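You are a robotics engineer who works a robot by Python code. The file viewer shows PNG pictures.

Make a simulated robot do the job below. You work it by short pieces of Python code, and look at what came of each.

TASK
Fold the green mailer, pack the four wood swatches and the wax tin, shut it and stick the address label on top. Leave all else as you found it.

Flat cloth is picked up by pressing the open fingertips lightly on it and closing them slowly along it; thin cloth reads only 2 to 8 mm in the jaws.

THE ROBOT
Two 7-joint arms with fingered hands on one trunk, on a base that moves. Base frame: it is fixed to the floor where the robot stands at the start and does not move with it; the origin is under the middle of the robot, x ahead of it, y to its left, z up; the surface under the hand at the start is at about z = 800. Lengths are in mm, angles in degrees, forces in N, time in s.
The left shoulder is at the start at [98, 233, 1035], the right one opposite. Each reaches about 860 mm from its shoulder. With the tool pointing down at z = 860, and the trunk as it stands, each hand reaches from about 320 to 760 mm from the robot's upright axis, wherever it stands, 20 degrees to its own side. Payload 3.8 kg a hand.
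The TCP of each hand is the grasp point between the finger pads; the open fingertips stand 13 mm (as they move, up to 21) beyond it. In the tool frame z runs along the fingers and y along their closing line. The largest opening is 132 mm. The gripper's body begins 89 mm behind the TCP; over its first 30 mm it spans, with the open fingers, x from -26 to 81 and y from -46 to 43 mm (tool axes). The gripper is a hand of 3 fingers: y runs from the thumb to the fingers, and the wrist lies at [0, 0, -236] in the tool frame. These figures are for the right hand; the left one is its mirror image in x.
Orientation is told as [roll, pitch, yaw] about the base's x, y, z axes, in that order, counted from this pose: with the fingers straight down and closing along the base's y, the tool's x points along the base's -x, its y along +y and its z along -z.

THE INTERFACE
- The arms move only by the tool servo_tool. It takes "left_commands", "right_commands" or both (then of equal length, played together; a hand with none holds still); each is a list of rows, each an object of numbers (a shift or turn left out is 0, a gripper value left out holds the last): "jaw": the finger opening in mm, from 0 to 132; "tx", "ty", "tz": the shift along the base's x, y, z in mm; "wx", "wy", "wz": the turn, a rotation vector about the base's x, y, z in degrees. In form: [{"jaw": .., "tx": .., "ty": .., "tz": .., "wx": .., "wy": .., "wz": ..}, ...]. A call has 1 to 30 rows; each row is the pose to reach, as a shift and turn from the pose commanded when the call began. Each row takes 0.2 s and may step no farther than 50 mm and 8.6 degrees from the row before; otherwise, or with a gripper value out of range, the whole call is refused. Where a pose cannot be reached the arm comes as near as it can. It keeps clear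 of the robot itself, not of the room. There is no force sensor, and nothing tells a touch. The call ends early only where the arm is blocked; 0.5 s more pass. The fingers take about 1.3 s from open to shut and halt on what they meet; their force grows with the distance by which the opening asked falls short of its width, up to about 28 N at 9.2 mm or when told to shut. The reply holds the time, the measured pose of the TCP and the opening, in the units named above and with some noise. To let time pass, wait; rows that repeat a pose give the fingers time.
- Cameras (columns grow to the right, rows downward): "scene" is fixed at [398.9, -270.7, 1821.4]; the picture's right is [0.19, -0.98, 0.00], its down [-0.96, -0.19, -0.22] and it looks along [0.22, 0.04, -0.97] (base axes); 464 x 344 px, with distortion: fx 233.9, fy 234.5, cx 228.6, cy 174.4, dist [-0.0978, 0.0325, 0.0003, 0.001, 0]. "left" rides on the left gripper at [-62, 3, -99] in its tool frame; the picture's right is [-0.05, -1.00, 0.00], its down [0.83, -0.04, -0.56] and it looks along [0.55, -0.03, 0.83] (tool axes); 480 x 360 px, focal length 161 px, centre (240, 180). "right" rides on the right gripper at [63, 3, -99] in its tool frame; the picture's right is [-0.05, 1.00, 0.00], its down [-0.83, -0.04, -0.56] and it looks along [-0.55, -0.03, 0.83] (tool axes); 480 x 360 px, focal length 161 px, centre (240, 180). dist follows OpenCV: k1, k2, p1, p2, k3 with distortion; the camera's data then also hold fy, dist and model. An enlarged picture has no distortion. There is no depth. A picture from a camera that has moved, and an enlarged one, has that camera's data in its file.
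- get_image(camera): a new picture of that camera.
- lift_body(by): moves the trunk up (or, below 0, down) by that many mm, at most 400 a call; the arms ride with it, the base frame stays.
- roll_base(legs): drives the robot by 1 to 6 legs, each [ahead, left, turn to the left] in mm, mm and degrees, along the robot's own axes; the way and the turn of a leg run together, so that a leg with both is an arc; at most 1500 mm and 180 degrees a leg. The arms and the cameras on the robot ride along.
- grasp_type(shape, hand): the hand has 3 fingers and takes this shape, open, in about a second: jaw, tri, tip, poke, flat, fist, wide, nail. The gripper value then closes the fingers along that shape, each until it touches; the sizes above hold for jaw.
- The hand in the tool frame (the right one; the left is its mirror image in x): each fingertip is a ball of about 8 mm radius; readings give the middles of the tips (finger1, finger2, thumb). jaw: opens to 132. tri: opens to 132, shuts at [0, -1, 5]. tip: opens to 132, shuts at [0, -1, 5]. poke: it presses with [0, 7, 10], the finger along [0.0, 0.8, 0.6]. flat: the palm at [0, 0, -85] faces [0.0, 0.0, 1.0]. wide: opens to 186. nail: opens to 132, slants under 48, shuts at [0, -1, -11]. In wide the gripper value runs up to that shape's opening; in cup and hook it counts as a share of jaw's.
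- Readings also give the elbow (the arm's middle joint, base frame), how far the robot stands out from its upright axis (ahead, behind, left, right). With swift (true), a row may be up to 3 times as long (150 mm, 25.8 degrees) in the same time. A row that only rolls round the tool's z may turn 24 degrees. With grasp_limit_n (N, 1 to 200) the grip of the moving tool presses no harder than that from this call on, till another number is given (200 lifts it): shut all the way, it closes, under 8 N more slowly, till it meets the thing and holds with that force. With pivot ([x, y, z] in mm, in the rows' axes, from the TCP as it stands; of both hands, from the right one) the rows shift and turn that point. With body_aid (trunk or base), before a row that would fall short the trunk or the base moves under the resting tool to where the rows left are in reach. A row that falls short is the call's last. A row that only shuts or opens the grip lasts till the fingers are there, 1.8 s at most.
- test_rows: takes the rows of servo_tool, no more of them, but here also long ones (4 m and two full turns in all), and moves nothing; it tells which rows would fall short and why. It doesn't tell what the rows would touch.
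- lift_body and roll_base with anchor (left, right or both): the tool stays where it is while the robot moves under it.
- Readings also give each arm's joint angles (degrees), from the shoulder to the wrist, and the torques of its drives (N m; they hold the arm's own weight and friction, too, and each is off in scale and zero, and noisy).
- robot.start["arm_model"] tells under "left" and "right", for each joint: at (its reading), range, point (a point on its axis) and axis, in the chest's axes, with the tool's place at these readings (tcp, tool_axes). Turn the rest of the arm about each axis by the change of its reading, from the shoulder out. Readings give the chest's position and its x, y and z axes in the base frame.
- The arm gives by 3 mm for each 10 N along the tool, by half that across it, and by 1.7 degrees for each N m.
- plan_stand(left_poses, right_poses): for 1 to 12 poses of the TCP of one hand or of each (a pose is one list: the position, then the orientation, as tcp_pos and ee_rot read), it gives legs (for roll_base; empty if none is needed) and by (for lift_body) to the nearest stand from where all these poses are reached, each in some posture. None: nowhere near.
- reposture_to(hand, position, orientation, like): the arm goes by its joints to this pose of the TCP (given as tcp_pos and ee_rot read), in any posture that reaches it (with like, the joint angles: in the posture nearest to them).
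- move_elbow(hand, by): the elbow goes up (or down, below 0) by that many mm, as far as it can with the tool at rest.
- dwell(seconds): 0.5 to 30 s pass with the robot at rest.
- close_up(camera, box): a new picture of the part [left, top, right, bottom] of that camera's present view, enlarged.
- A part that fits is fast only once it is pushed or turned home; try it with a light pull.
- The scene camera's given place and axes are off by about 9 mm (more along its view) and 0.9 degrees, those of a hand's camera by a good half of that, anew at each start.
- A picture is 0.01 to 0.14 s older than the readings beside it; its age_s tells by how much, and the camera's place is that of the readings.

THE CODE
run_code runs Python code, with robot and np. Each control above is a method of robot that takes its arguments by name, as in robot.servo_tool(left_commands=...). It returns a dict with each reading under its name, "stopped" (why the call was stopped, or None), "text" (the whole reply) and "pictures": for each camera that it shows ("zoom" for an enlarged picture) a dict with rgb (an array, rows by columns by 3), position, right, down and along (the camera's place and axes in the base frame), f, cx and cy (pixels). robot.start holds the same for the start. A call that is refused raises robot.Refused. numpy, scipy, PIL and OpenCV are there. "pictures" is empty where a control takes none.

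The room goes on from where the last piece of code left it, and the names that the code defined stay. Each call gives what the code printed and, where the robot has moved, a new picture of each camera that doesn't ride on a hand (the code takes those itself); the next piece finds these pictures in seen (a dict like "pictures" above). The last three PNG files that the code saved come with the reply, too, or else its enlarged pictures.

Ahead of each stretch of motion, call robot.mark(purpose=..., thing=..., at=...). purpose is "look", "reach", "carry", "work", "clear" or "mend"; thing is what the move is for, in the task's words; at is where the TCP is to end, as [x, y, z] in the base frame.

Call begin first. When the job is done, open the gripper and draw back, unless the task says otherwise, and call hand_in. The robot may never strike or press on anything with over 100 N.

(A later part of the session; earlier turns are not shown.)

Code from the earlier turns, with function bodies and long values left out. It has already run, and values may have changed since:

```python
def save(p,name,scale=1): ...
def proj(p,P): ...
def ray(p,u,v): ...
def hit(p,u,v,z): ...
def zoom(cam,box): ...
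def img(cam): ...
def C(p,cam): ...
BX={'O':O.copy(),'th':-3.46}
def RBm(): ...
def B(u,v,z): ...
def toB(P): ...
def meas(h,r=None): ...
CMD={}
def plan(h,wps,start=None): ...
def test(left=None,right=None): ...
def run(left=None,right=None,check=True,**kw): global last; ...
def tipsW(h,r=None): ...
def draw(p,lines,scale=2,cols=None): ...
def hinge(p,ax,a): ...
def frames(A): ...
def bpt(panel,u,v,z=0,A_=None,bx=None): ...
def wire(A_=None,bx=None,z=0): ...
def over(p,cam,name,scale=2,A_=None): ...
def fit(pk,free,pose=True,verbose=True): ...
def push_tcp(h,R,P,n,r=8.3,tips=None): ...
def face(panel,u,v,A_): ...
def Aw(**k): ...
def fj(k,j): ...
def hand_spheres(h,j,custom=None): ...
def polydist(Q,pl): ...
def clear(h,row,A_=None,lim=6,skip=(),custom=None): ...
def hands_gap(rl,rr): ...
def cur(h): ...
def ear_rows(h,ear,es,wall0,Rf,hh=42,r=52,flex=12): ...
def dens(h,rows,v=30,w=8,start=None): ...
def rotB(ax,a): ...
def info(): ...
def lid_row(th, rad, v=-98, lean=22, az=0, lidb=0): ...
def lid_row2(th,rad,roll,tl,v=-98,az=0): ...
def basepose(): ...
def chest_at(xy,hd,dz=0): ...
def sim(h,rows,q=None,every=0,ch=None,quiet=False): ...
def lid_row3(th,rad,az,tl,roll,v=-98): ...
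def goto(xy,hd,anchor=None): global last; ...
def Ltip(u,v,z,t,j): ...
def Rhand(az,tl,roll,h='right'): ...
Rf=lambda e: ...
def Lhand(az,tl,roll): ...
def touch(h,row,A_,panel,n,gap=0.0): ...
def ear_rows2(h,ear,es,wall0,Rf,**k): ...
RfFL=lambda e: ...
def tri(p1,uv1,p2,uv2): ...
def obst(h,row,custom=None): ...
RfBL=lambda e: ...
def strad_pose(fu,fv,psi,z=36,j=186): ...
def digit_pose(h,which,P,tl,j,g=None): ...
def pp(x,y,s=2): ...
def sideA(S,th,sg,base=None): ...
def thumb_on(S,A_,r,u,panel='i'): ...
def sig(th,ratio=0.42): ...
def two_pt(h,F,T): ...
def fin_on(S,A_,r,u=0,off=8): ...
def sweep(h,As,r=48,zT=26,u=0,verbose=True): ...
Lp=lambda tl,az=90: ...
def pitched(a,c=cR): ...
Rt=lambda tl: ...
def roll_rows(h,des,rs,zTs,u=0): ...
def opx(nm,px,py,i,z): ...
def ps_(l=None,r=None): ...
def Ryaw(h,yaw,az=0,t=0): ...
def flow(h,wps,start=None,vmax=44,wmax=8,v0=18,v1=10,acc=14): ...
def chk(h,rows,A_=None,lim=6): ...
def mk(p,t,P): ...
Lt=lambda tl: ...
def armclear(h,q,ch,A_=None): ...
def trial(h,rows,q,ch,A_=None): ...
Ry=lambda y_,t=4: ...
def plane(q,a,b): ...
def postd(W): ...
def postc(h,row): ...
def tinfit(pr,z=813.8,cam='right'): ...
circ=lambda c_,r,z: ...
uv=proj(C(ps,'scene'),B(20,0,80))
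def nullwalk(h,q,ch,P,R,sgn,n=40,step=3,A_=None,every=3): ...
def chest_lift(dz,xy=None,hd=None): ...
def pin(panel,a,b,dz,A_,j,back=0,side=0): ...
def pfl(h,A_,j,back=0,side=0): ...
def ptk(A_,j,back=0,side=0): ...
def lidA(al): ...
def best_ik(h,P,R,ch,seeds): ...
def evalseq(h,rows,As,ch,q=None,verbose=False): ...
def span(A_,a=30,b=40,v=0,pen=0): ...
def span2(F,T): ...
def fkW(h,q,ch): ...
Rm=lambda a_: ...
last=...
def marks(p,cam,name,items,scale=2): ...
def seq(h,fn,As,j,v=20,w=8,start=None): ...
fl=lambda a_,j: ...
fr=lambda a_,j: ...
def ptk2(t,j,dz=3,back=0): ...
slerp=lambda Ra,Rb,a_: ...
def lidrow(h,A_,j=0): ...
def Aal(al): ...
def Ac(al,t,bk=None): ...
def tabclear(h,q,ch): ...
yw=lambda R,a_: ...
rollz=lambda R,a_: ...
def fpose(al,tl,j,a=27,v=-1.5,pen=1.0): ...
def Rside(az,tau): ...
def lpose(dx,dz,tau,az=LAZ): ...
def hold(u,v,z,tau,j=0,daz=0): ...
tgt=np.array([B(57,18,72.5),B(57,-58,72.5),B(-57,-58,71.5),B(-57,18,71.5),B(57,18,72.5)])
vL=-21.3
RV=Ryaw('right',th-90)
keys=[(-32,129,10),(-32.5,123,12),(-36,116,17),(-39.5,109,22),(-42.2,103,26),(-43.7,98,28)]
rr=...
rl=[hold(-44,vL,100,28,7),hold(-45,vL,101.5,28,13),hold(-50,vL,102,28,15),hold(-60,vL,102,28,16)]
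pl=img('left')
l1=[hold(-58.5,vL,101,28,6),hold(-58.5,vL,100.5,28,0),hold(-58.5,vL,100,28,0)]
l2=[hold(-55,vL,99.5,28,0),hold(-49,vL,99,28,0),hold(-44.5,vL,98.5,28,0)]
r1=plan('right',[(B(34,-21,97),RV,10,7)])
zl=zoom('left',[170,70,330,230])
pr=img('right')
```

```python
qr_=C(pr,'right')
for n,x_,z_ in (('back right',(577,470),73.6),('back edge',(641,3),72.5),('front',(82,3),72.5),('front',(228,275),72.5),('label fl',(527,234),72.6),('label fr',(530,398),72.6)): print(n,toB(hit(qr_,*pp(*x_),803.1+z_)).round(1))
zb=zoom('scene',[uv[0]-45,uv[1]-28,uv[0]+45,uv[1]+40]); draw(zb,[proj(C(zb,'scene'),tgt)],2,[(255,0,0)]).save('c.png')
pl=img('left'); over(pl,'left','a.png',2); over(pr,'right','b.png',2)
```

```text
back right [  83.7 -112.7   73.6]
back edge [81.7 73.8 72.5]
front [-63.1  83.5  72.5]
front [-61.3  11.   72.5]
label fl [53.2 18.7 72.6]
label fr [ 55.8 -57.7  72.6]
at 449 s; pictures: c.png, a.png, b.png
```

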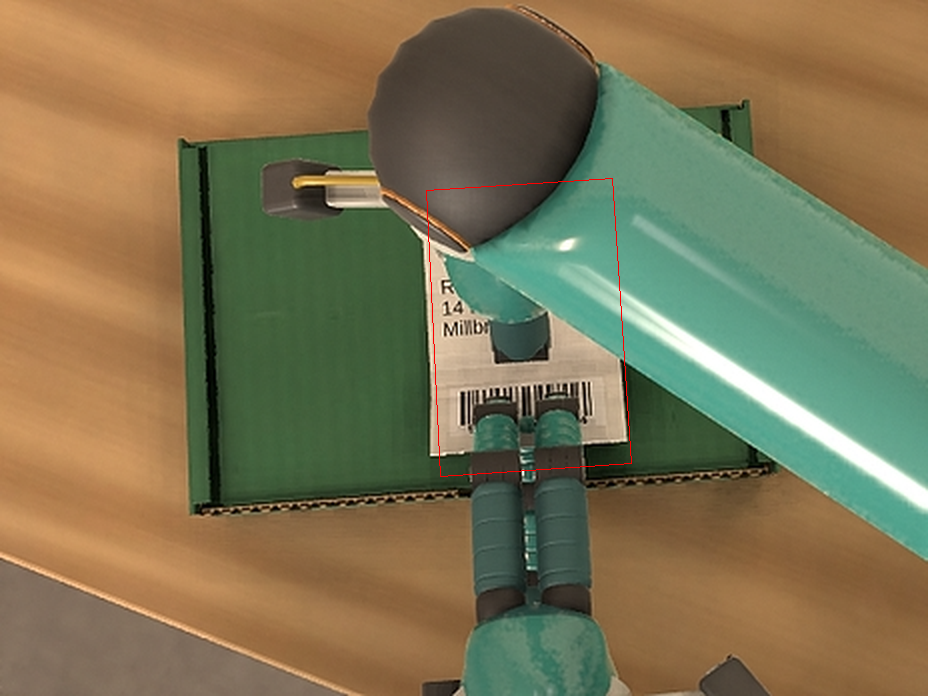

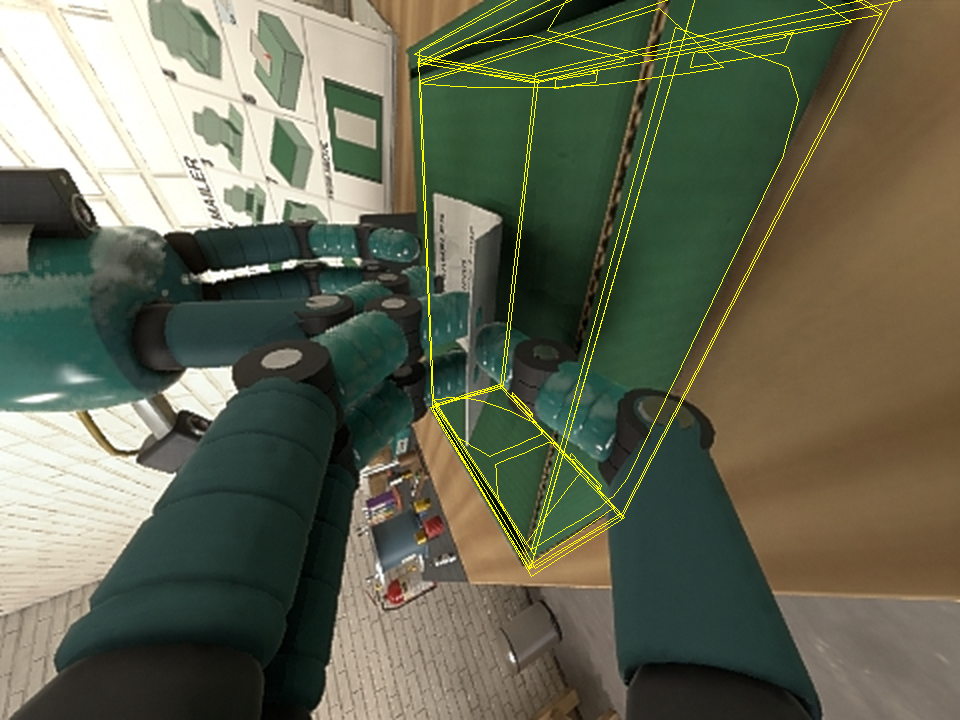

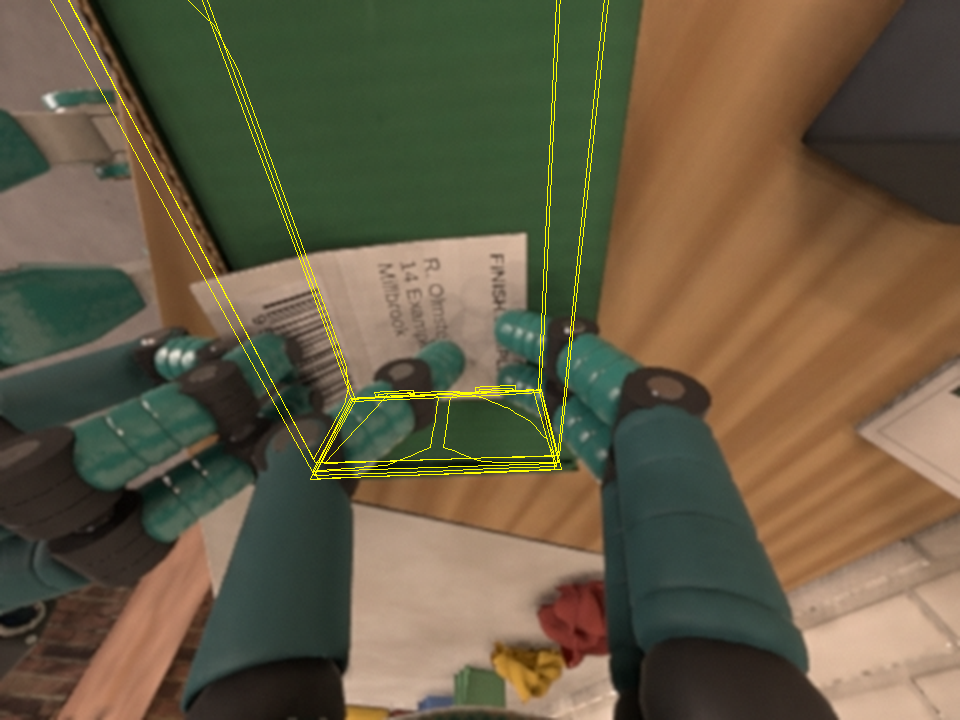

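```python
qb=C(zb,'scene'); cs=np.array([hit(qb,*pp(*x_),876.5) for x_ in ((190,515),(778,473),(749,101),(178,141))]); print(toB(cs).round(1))
d_=(cs[0]-cs[1])+(cs[3]-cs[2]); thn=np.degrees(np.arctan2(d_[1],d_[0]))-90; print(toB(cs.mean(0)).round(1),thn)
BX['O']=np.array([*cs.mean(0)[:2],803.1]); BX['th']=th=float(thn); RV=Ryaw('right',th-90)
tgt=np.array([B(57,18,72.5),B(57,-58,72.5),B(-57,-58,71.5),B(-57,18,71.5),B(57,18,72.5)])
print('left now',toB(CMD['left'][0]).round(1),'right',toB(CMD['right'][0]).round(1))
rr=flow('right',[(B(26,-60,97),RV,10),(B(28,-84,92),RV,10),(B(28,-86,82.5),RV,10)],vmax=20,v0=12,v1=3,acc=7)
print([toB(r[0]).round(0).tolist() for r in rr]); mk('mend','address label',rr[-1][0]); run(right=rr); print(toB(tipsW('right')).round(1))
```

```text
[[ -65.7  117.1   73.4]
 [ -64.7 -115.8   73.4]
 [  85.3 -115.8   73.4]
 [  83.9  117.9   73.4]]
[ 9.7  0.9 73.4] 15.743902917194035
left now [-54.3 -21.9  98.5] right [ 24.2 -22.   97. ]
[[25.0, -33.0, 97.0], [25.0, -50.0, 97.0], [27.0, -68.0, 96.0], [28.0, -83.0, 93.0], [28.0, -86.0, 86.0], [28.0, -86.0, 82.0]]
right box [ 27.8 -84.8  85.6] err [-0.2  1.2  3.1] ang 0.2 gap 10.2 q [103.  38. -73.  66.  89. -89.  50.] tips [[12.3, 12.3, 5.2], [-12.5, 13.1, 4.8], [0.1, -14.1, 3.4]]
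[[ 40.1 -72.5  80.4]
 [ 40.9 -97.2  80.8]
 [ 13.7 -84.7  82.2]]
at 451 s; pictures: scene
```

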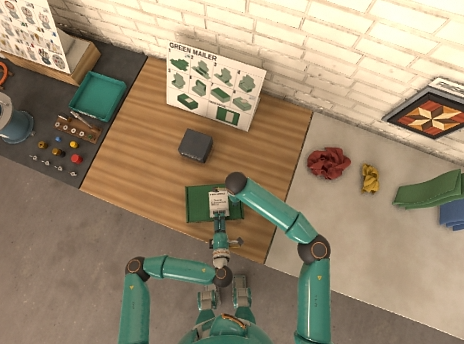

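```python
vL=-21.6; tauL=np.array(last['left_joint torques'])
rl=[hold(u_,vL,z_,t_) for u_,z_,t_ in ((-53,103,28),(-50,110,27),(-46.5,117,26),(-43,124,24),(-41,130,21))]
run(left=rl,grasp_limit_n=14)
zl=zoom('left',[170,50,370,250]); draw(zl,[proj(C(zl,'left'),tgt)],2,[(255,0,0)]).save('a.png')
pr=img('right'); draw(pr,[proj(C(pr,'right'),tgt)],2,[(255,0,0)]).save('b.png')
```

```text
left box [-39.3 -20.4 129.1] err [ 1.7  1.2 -0.9] ang 0.1 gap 4.6 q [  79.   26.  -70.  117.   -6. -104.   86.] tips [[-11.9, 5.4, 2.4], [12.7, 5.2, 4.2], [0.4, -8.7, 1.9]]
at 452 s; pictures: scene, a.png, b.png
```

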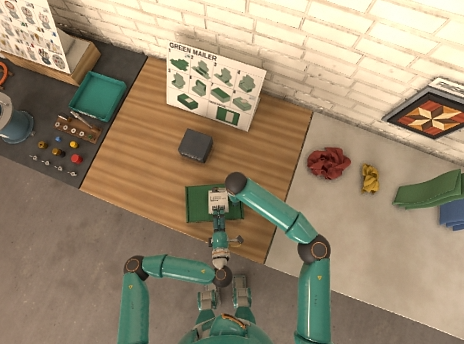

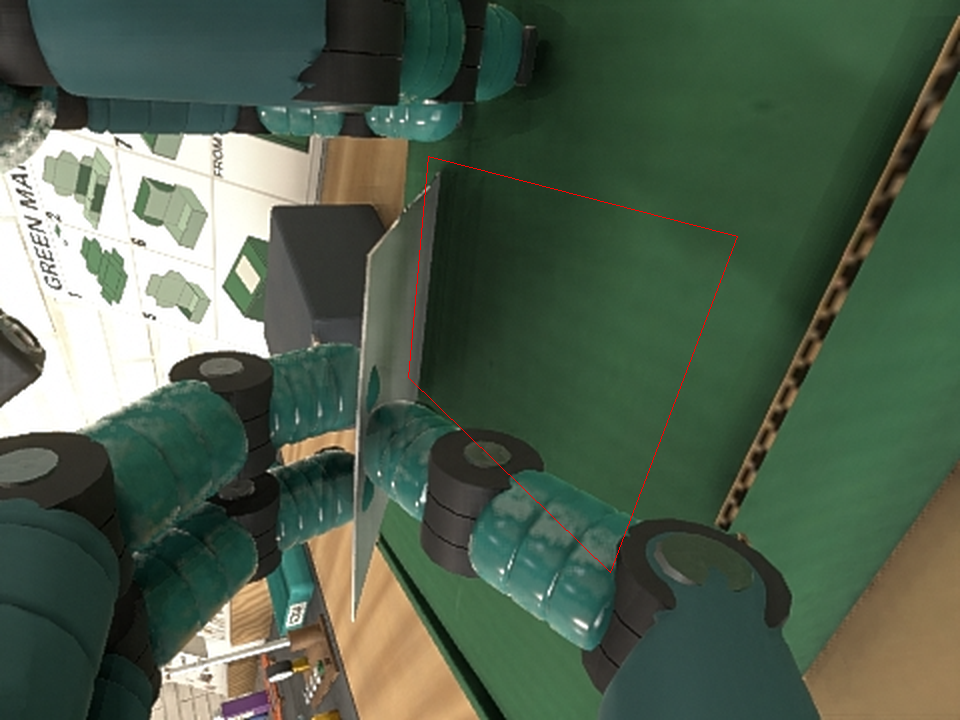

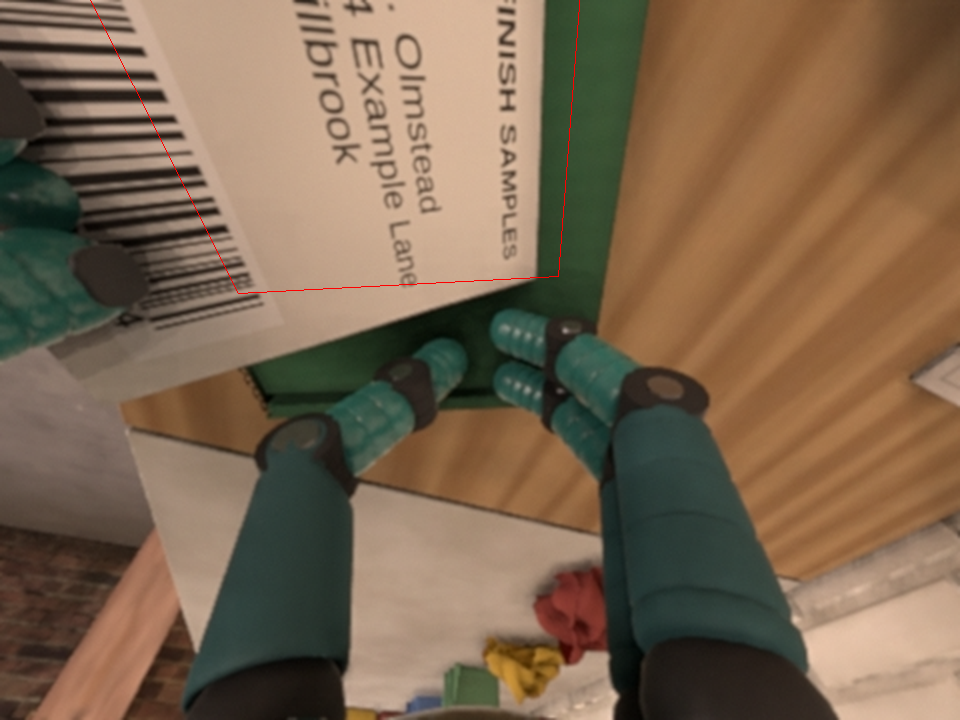

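```python
keys=[(-38,136,18),(-33,140,15),(-29.5,139,15),(-29,132,15),(-32,125,17),(-36.3,117.5,20),(-40,110,23),(-42.6,103,26),(-43.8,98,28)]
rl=[hold(u_,vL-0.3,z_,t_) for u_,z_,t_ in keys]
rr=[cur('right')]*3+[(B(u_,v_,z_),RV,10) for u_,v_,z_ in ((28,-86,88),(29,-85,97),(31,-80,104),(33,-66,106),(34,-48,103),(34,-32,98),(34,-23,95),(34,-21,94))]
print(min(hands_gap(a_,b_)[2] for a_,b_ in zip(rl+[rl[-1]]*3,rr)))
mk('mend','address label',rl[-1][0]); run(left=rl,right=rr); print(toB(tipsW('right')).round(1))
pl=img('left'); draw(pl,[proj(C(pl,'left'),tgt)],2,[(255,0,0)]).save('a.png')
pr=img('right'); draw(pr,[proj(C(pr,'right'),tgt)],2,[(255,0,0)]).save('b.png')
zb=zoom('scene',[uv[0]-45,uv[1]-28,uv[0]+45,uv[1]+40]); draw(zb,[proj(C(zb,'scene'),tgt)],2,[(255,0,0)]).save('c.png')
```

```text
24
left box [-41.9 -19.8  98.3] err [1.9 2.1 0.3] ang 0.1 gap 4.6 q [  77.   26.  -69.  115.   -0. -102.   86.] tips [[-11.9, 5.4, 2.4], [12.7, 5.2, 4.2], [0.4, -8.7, 1.9]]
right box [ 33.8 -22.4  94.1] err [-0.2 -1.4  0.1] ang 0.4 gap 9.4 q [106.  26. -72.  54.  88. -90.  50.] tips [[11.8, 14.3, 5.6], [-12.0, 13.2, 6.0], [0.1, -14.1, 3.4]]
[[ 48.  -10.5  88.4]
 [ 47.  -34.3  88.1]
 [ 19.6 -22.3  90.8]]
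at 455 s; pictures: scene, a.png, b.png, c.png
```

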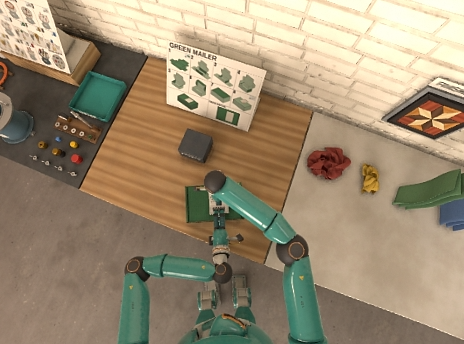

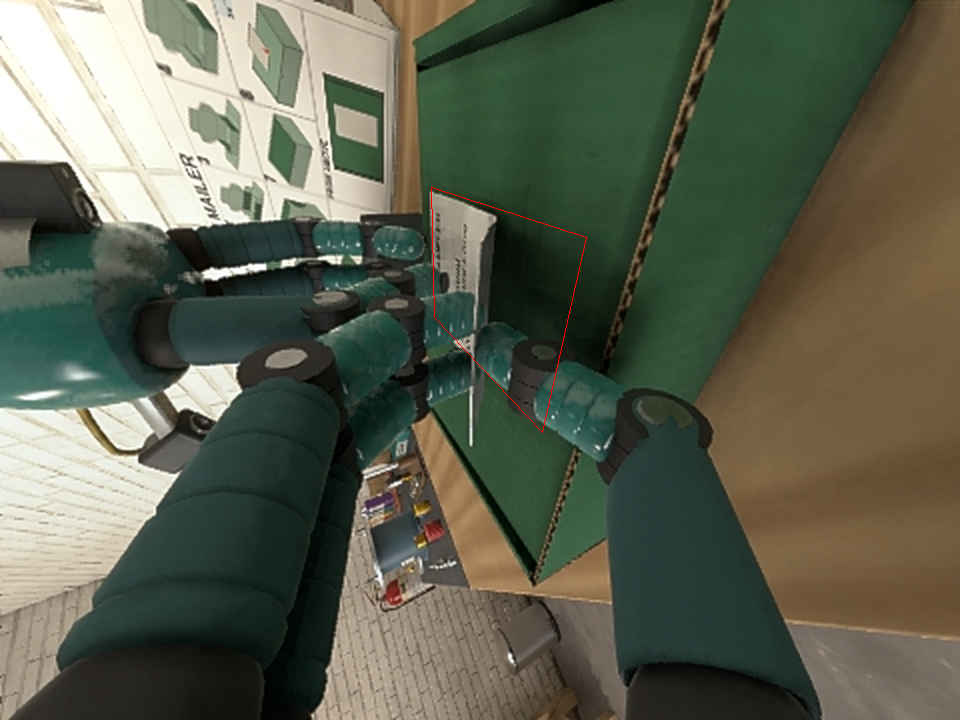

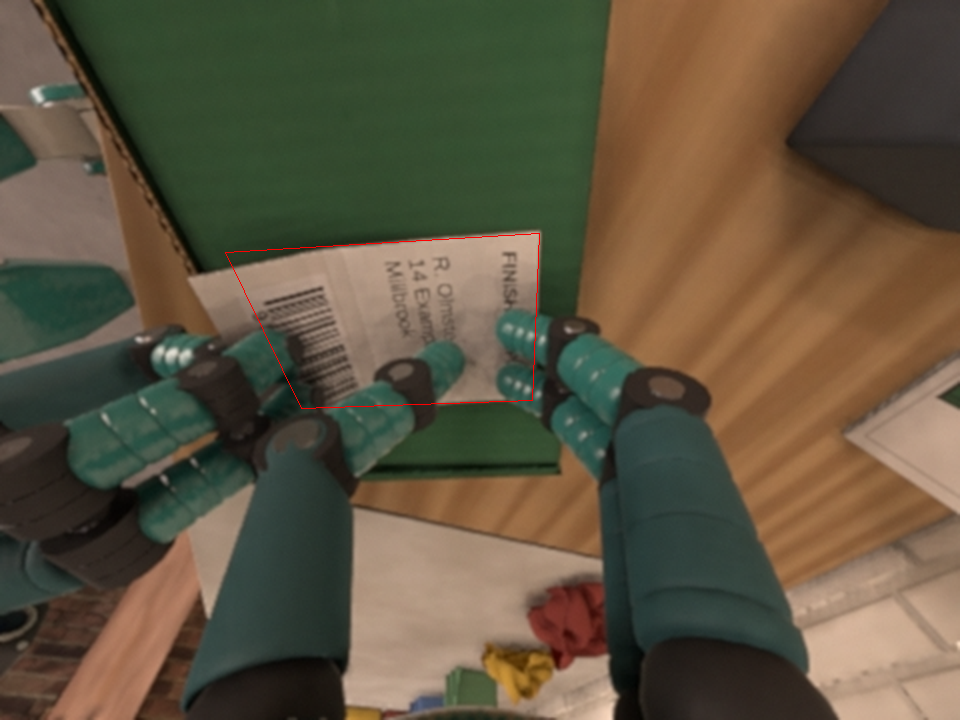

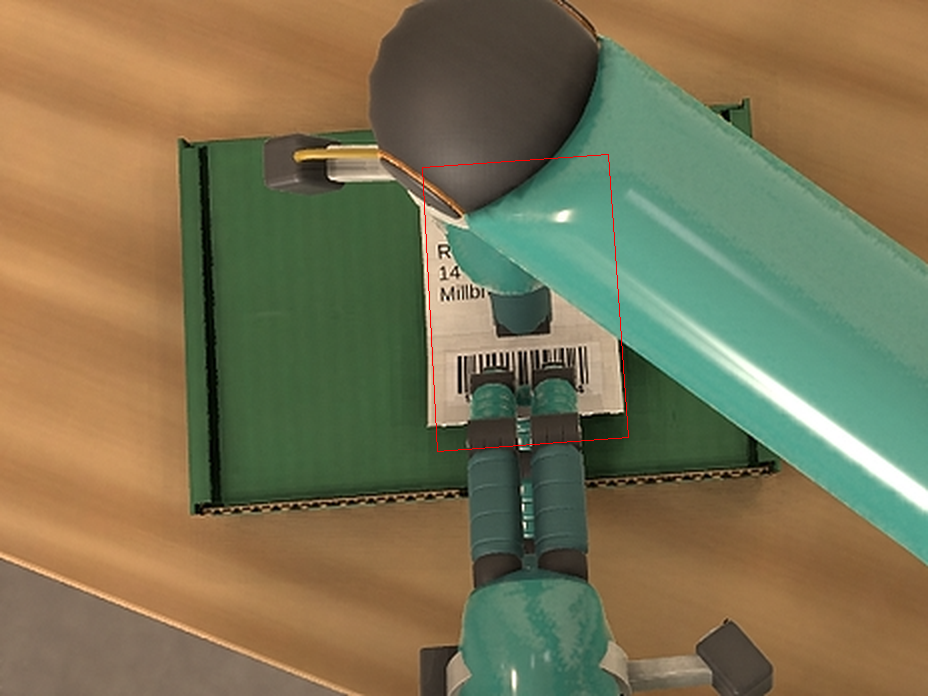

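```python
rr=plan('right',[(B(32,-20.5,87),RV,10,8),(B(32,-20.5,83),RV,10,4)])
mk('work','press the address label',rr[-1][0]); run(right=rr); print(toB(tipsW('right')).round(1))
v_=vL-0.3; rl=[hold(-43.6,v_,98.5,28,10),hold(-43.2,v_,99.5,28,20),hold(-42.8,v_,100.5,28,23),hold(-42.8,v_,100.5,28,23)]
mk('clear','address label',hold(-90,20,115,28)[0]); run(left=rl,grasp_limit_n=200); print(toB(tipsW('left')).round(1))
zl=zoom('left',[170,70,350,250]); draw(zl,[proj(C(zl,'left'),tgt)],2,[(255,0,0)]).save('a.png')
pr=img('right'); draw(pr,[proj(C(pr,'right'),tgt)],2,[(255,0,0)]).save('b.png')
```

```text
right box [ 31.9 -22.   86.5] err [-0.1 -1.5  3.5] ang 0.1 gap 9.4 q [105.  27. -72.  55.  88. -90.  51.] tips [[12.2, 13.6, 4.9], [-11.9, 12.9, 5.4], [0.1, -14.1, 3.4]]
[[ 45.5  -9.8  81.6]
 [ 44.8 -33.9  81.1]
 [ 17.8 -22.   83.1]]
left box [-41.3 -20.8 102.7] err [1.5 1.1 2.2] ang 0.3 gap 26.7 q [  77.   26.  -68.  115.    0. -102.   85.] tips [[-12.0, 18.7, 6.0], [12.4, 18.9, 4.3], [-0.2, -24.9, 3.7]]
[[-27.3 -32.8 116.4]
 [-28.6  -8.4 117.3]
 [-49.8 -21.1  79. ]]
at 457 s; pictures: scene, a.png, b.png
```

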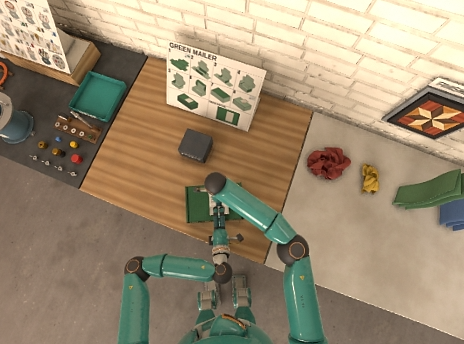

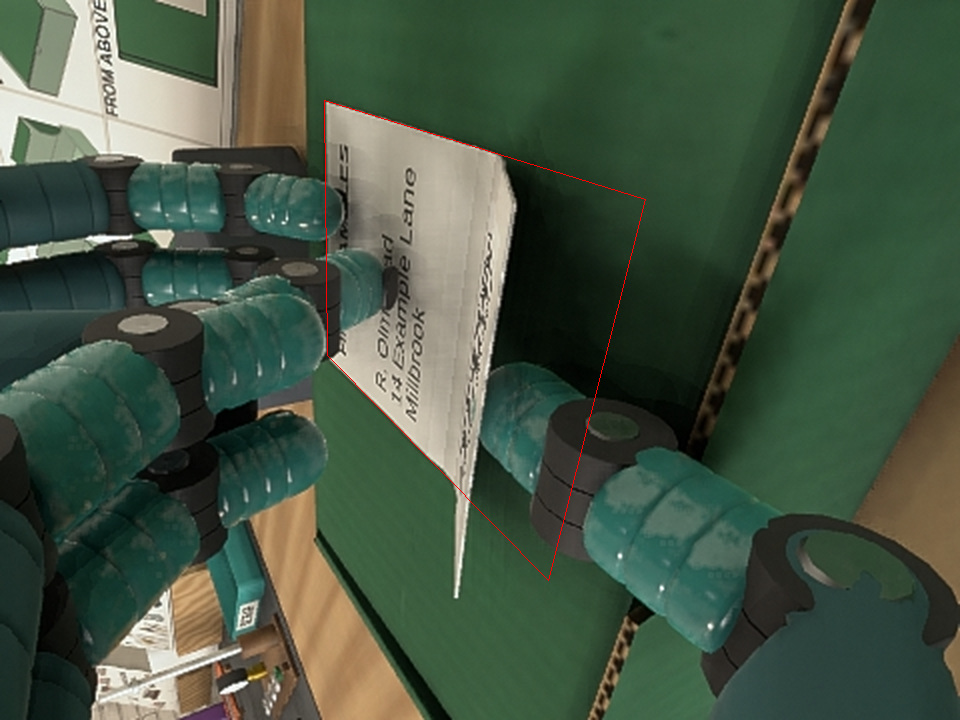

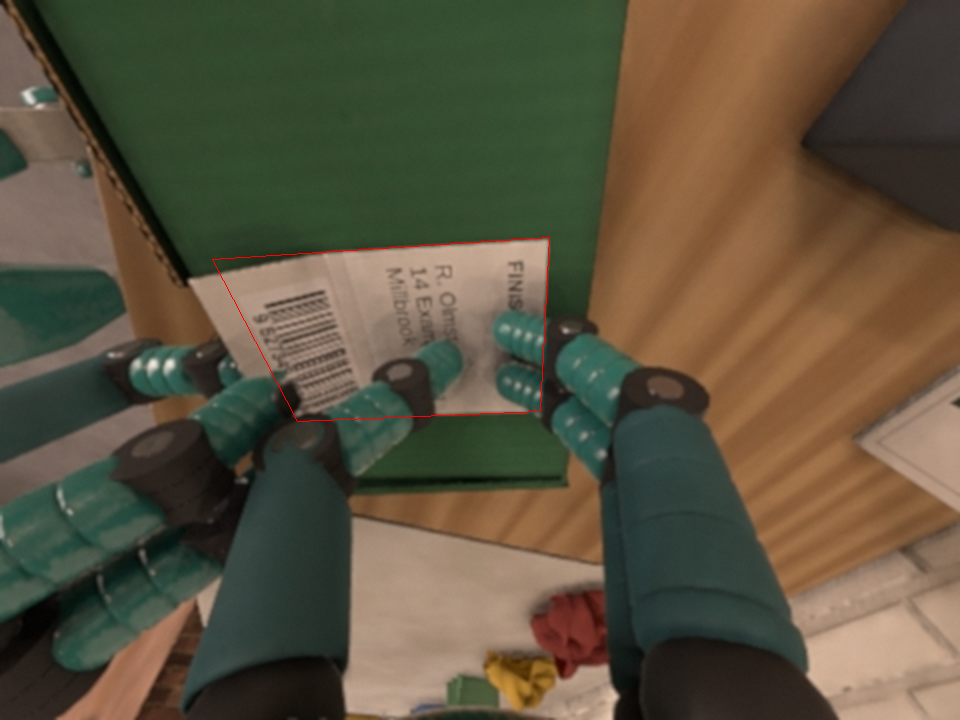

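```python
rl=[hold(-45,v_,105,28,23),hold(-52,v_,106,28,23),hold(-62,v_,106,28,23),hold(-72,v_+2,107,28,23)]
run(left=rl); print(toB(tipsW('left')).round(1))
pl=img('left'); draw(pl,[proj(C(pl,'left'),tgt)],2,[(255,0,0)]).save('a.png')
pr=img('right'); draw(pr,[proj(C(pr,'right'),tgt)],2,[(255,0,0)]).save('b.png')
```

```text
left box [-70.1 -17.9 105.9] err [ 1.9  2.  -1.1] ang 0.0 gap 25.2 q [  77.   26.  -70.  120.   -1. -108.   86.] tips [[-12.0, 18.7, 6.0], [12.4, 18.9, 4.3], [0.2, -24.9, 4.5]]
[[-56.1 -29.9 119.6]
 [-57.4  -5.5 120.6]
 [-77.8 -17.7  81.8]]
at 458 s; pictures: scene, a.png, b.png
```

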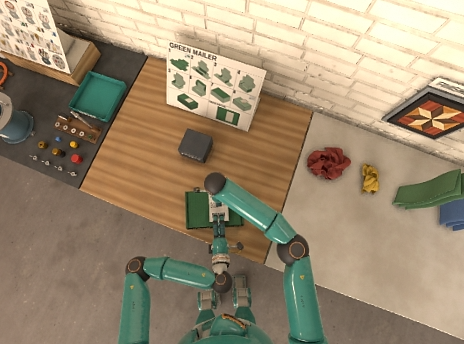

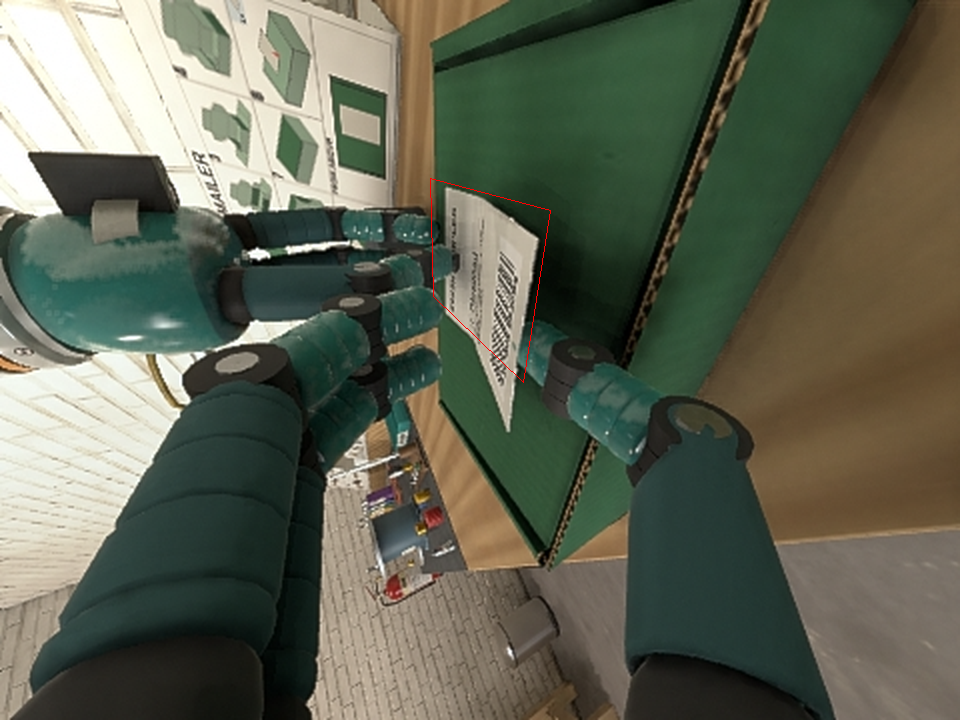

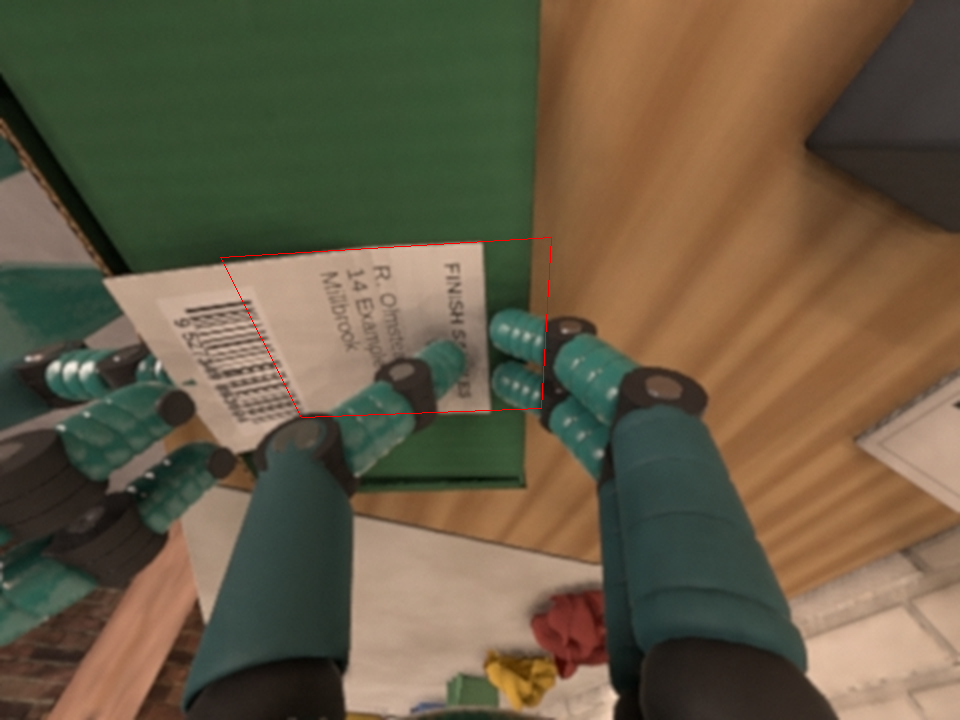

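```python
zl=zoom('left',[230,110,380,260]); save(zl,'a.png',2); zr=zoom('right',[0,40,200,260]); save(zr,'b.png',2)
zb=zoom('scene',[uv[0]-45,uv[1]-22,uv[0]+45,uv[1]+46]); draw(zb,[proj(C(zb,'scene'),tgt)],2,[(255,0,0)]).save('c.png')
r_=robot.get_image(camera='left'); print([k for k in r_ if k not in('pictures','text')]); print(last['left_joint torques'],tauL)
```

```text
['stopped', 'taken']
[12.03, 1.88, 5.75, 3.78, -0.53, 0.08, 0.1] [12.41  2.52  5.89  3.22 -0.81  0.24  0.1 ]
at 458 s; pictures: a.png, b.png, c.png
```

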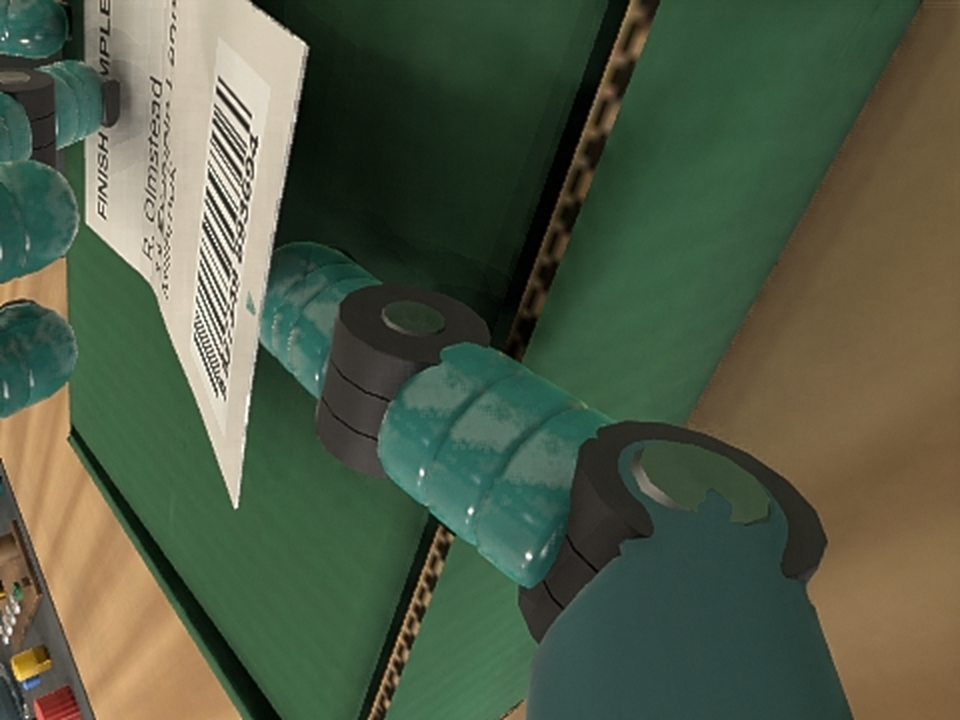

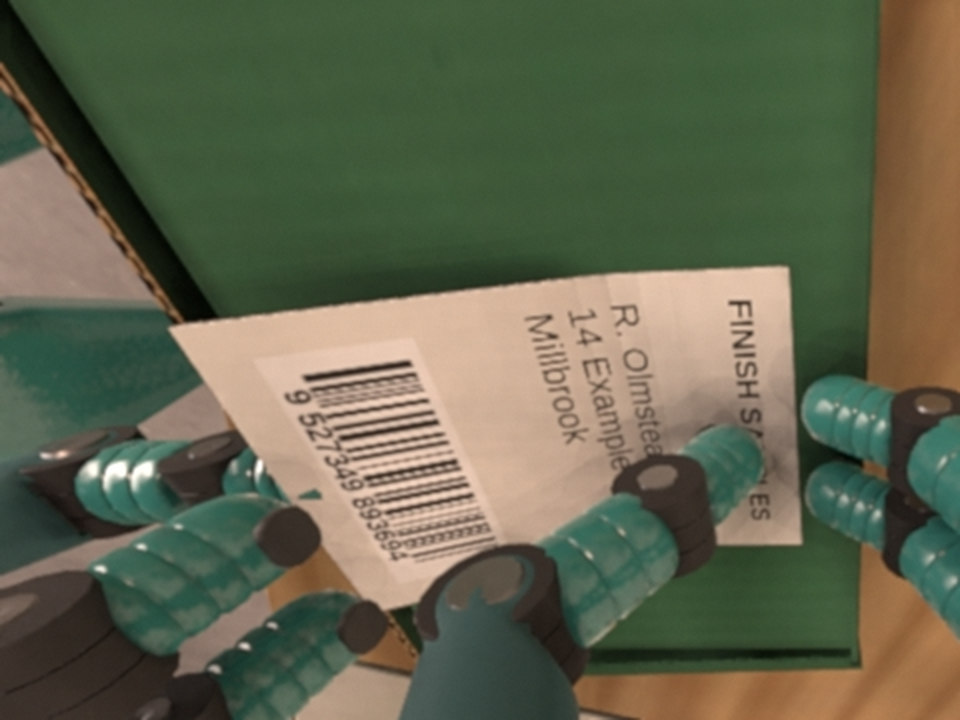

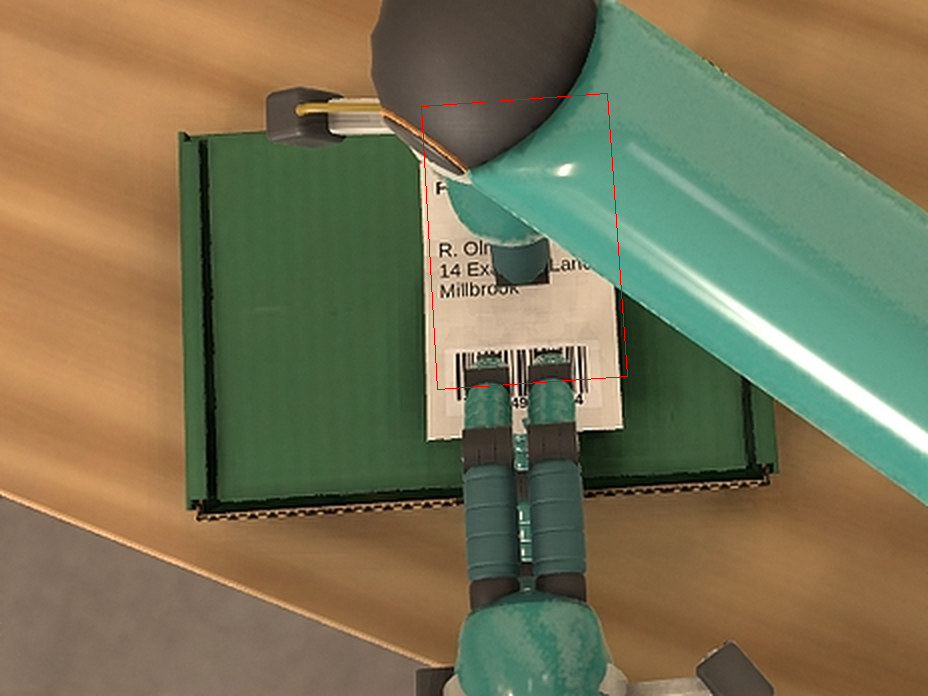

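```python
ql_=C(zl,'left'); Pm,Rm_=meas('left')
def hitplane(q,px,n,P0):
    d=ray(q,*pp(*px)); return q['position']+d*((P0-q['position'])@n)/(d@n)
for xs in (-8,-10):
    P0=Pm+Rm_[:,0]*xs
    print(xs,[toB(hitplane(ql_,px,Rm_[:,0],P0)).round(1) for px in ((414,317),(488,335),(465,298),(420,283),(338,318),(700,480),(825,540),(790,465))])
print('wall top',[toB(hit(ql_,*pp(*px),803.1+72.6)).round(1) for px in ((640,5),(580,170),(522,340),(440,535),(375,715))])
print('lid edge',[toB(hit(ql_,*pp(*px),803.1+71)).round(1) for px in ((607,5),(550,170),(505,300),(420,545))])
qb=C(zb,'scene'); print('scene',[toB(hit(qb,*pp(*x_),876.5)).round(1) for x_ in ((186,508),(778,472),(178,132),(198,516),(768,481),(222,501))])
qr_=C(zr,'right'); print('right',[toB(hit(qr_,*pp(*x_),803.1+72.6)).round(1) for x_ in ((789,267),(801,545),(880,3),(860,666),(5,80),(160,320),(8,0),(215,315))])
```

```text
-8 [array([-97.6, -25.9,  85. ]), array([-104.5,  -25.9,   79.5]), array([-96.8, -25.9,  75.3]), array([-91.4, -25.9,  78. ]), array([-93.9, -25.9,  94. ]), array([-131.4,  -25.9,   80.4]), array([-141. ,  -25.9,   77.6]), array([-134.2,  -25.9,   69.9])]
-10 [array([-99.9, -27.9,  87.7]), array([-106.5,  -27.9,   82.5]), array([-99.1, -27.9,  78.4]), array([-93.9, -27.9,  81. ]), array([-96.3, -27.9,  96.4]), array([-132.3,  -27.9,   83.4]), array([-141.5,  -27.9,   80.7]), array([-134.9,  -27.9,   73.2])]
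wall top [array([-104.2,  -62.8,   72.6]), array([-104.2,  -45.7,   72.6]), array([-104.7,  -23.4,   72.6]), array([-103.1,   13.9,   72.6]), array([-102.8,   63.7,   72.6])]
lid edge [array([-99.8, -61.9,  71. ]), array([-99.7, -43.9,  71. ]), array([-99.6, -26.1,  71. ]), array([-99.3,  20.8,  71. ])]
scene [array([-95.9, 119.1,  73.4]), array([ -98.5, -114.7,   73.4]), array([ 53.5, 117.5,  73.4]), array([-99.3, 114.5,  73.4]), array([-101.7, -110.4,   73.4]), array([-94.2, 104.9,  73.4])]
right [array([34. , 17.5, 72.6]), array([ 33. , -59.2,  72.6]), array([51. , 57.6, 72.6]), array([  50.6, -116.4,   72.6]), array([-99.1,  56.8,  72.6]), array([-102.9,   14.7,   72.6]), array([-89.3,  66.7,  72.6]), array([-90.2,  15. ,  72.6])]
at 458 s; pictures: none, as the robot has not moved
```

```python
Tc=tipsW('left')[2]; P0,R0,j0=cur('left'); Pm,Rm_=meas('left'); Tc_cmd=Tc+(P0-Pm); tl_=R0.T@(Tc_cmd-P0)
BX['O']=B(-22.4,1.3,0); BX['th']=th=th-0.55; tgt=np.array([B(57,18,72.5),B(57,-58,72.5),B(-57,-58,71.5),B(-57,18,71.5),B(57,18,72.5)])
U=RBm()[:,0]
def roll(dt,du,dz):
    R=rotB([0,1,0],dt)@R0; return (Tc_cmd+U*du+[0,0,dz]-R@tl_,R,j0)
rl=[roll(6,-0.9,0.3),roll(13,-2,0.3),roll(20,-3,0),roll(27,-4.2,-0.3),roll(33,-5.5,-0.5)]
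rr=plan('right',[(CMD['right'][0]+[0,0,-1.5],None,None,2)])
print([toB(r[0]).round(0).tolist() for r in rl],[hands_gap(r,cur('right')) for r in rl[-2:]],np.degrees(np.arcsin(-rl[-1][1][2,2])),test(rl,rr))
mk('mend','address label',rl[-1][0]); run(left=rl,right=rr); print(toB(tipsW('left')).round(1),toB(tipsW('right')).round(1))
zl=zoom('left',[190,80,380,270]); save(zl,'a.png',2); pr=img('right'); draw(pr,[proj(C(pr,'right'),tgt)],2,[(255,0,0)]).save('b.png')
```

```text
[[-48.0, -22.0, 106.0], [-46.0, -22.0, 105.0], [-45.0, -22.0, 103.0], [-43.0, -22.0, 101.0], [-43.0, -22.0, 98.0]] [('f1_2', 'th_1', 20), ('f1_2', 'th_1', 16)] 60.99738167244133 True
left box [-42.8 -21.7  99. ] err [0.2 0.  0.6] ang 0.2 gap 23.6 q [  83.   25.  -52.  107.   40. -108.   78.] tips [[-12.0, 18.7, 6.0], [12.4, 18.9, 4.3], [0.1, -20.2, 4.1]]
right box [ 54.9 -21.9  87.2] err [ 0.3 -0.6  5.7] ang 0.1 gap 11.2 q [105.  27. -72.  54.  88. -90.  50.] tips [[11.8, 12.8, 5.3], [-11.6, 13.1, 4.7], [-0.2, -14.3, 3.9]]
[[-23.4 -33.5 102.7]
 [-24.3  -9.1 104.5]
 [-58.5 -21.6  85.6]] [[ 67.5  -9.9  81.9]
 [ 68.1 -33.3  82.5]
 [ 40.6 -22.2  83.3]]
at 460 s; pictures: scene, a.png, b.png
```

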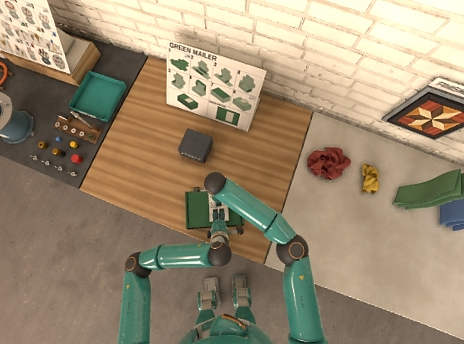

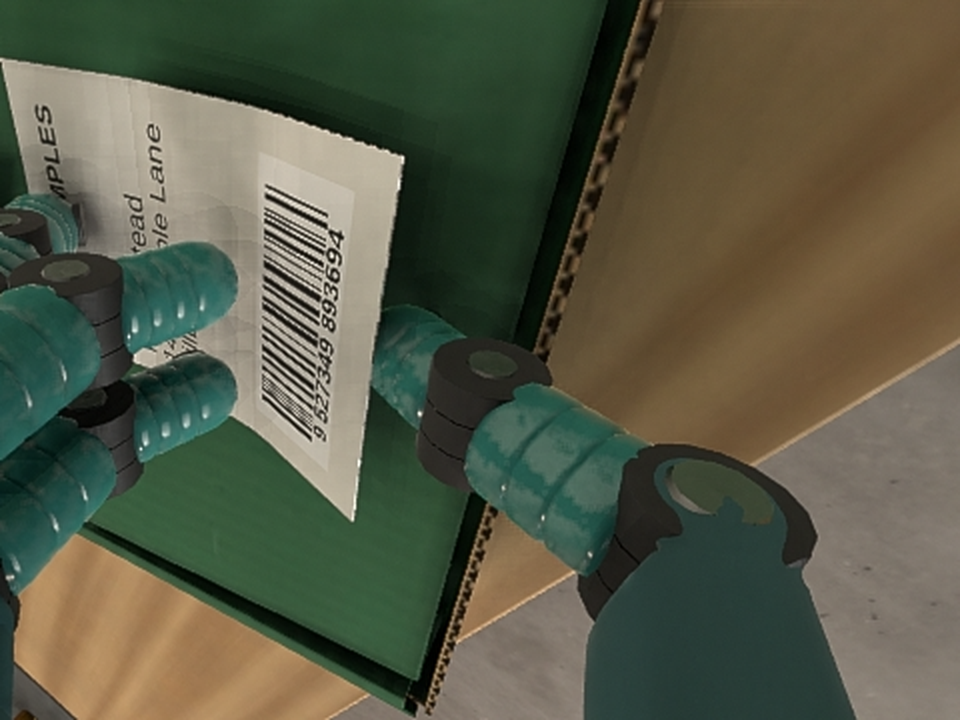

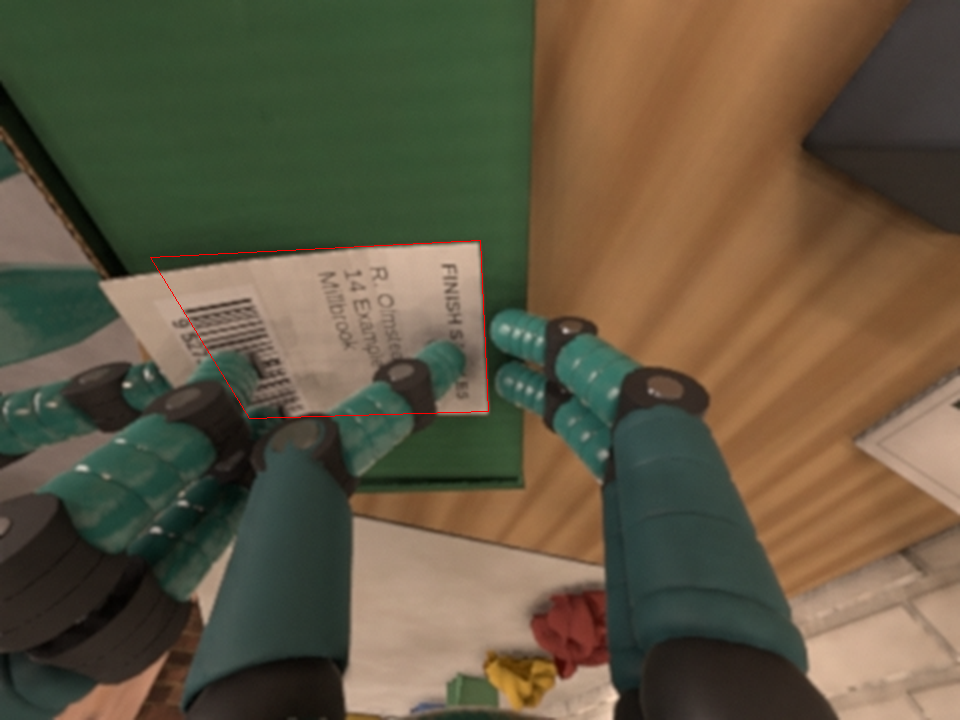

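```python
rl=[roll(38,-8.5,-1.5),roll(43,-13,-2),roll(46,-19,-1)]
print([hands_gap(r,cur('right')) for r in rl],test(rl,None))
run(left=rl); print(toB(tipsW('left')).round(1))
zl=zoom('left',[170,80,380,290]); save(zl,'a.png',2); pr=img('right'); draw(pr,[proj(C(pr,'right'),tgt)],2,[(255,0,0)]).save('b.png')
```

```text
[('f1_2', 'th_1', 15), ('f1_2', 'th_1', 17), ('f1_2', 'th_1', 20)] True
left box [-51.9 -20.4  93.1] err [1.5 1.3 0. ] ang 0.2 gap 23.6 q [  89.   27.  -55.   99.   58. -104.   79.] tips [[-12.0, 18.7, 6.0], [12.4, 18.9, 4.3], [0.1, -20.2, 4.1]]
[[-32.1 -32.2  92.4]
 [-32.6  -7.8  94.2]
 [-70.2 -20.4  83.6]]
at 461 s; pictures: scene, a.png, b.png
```

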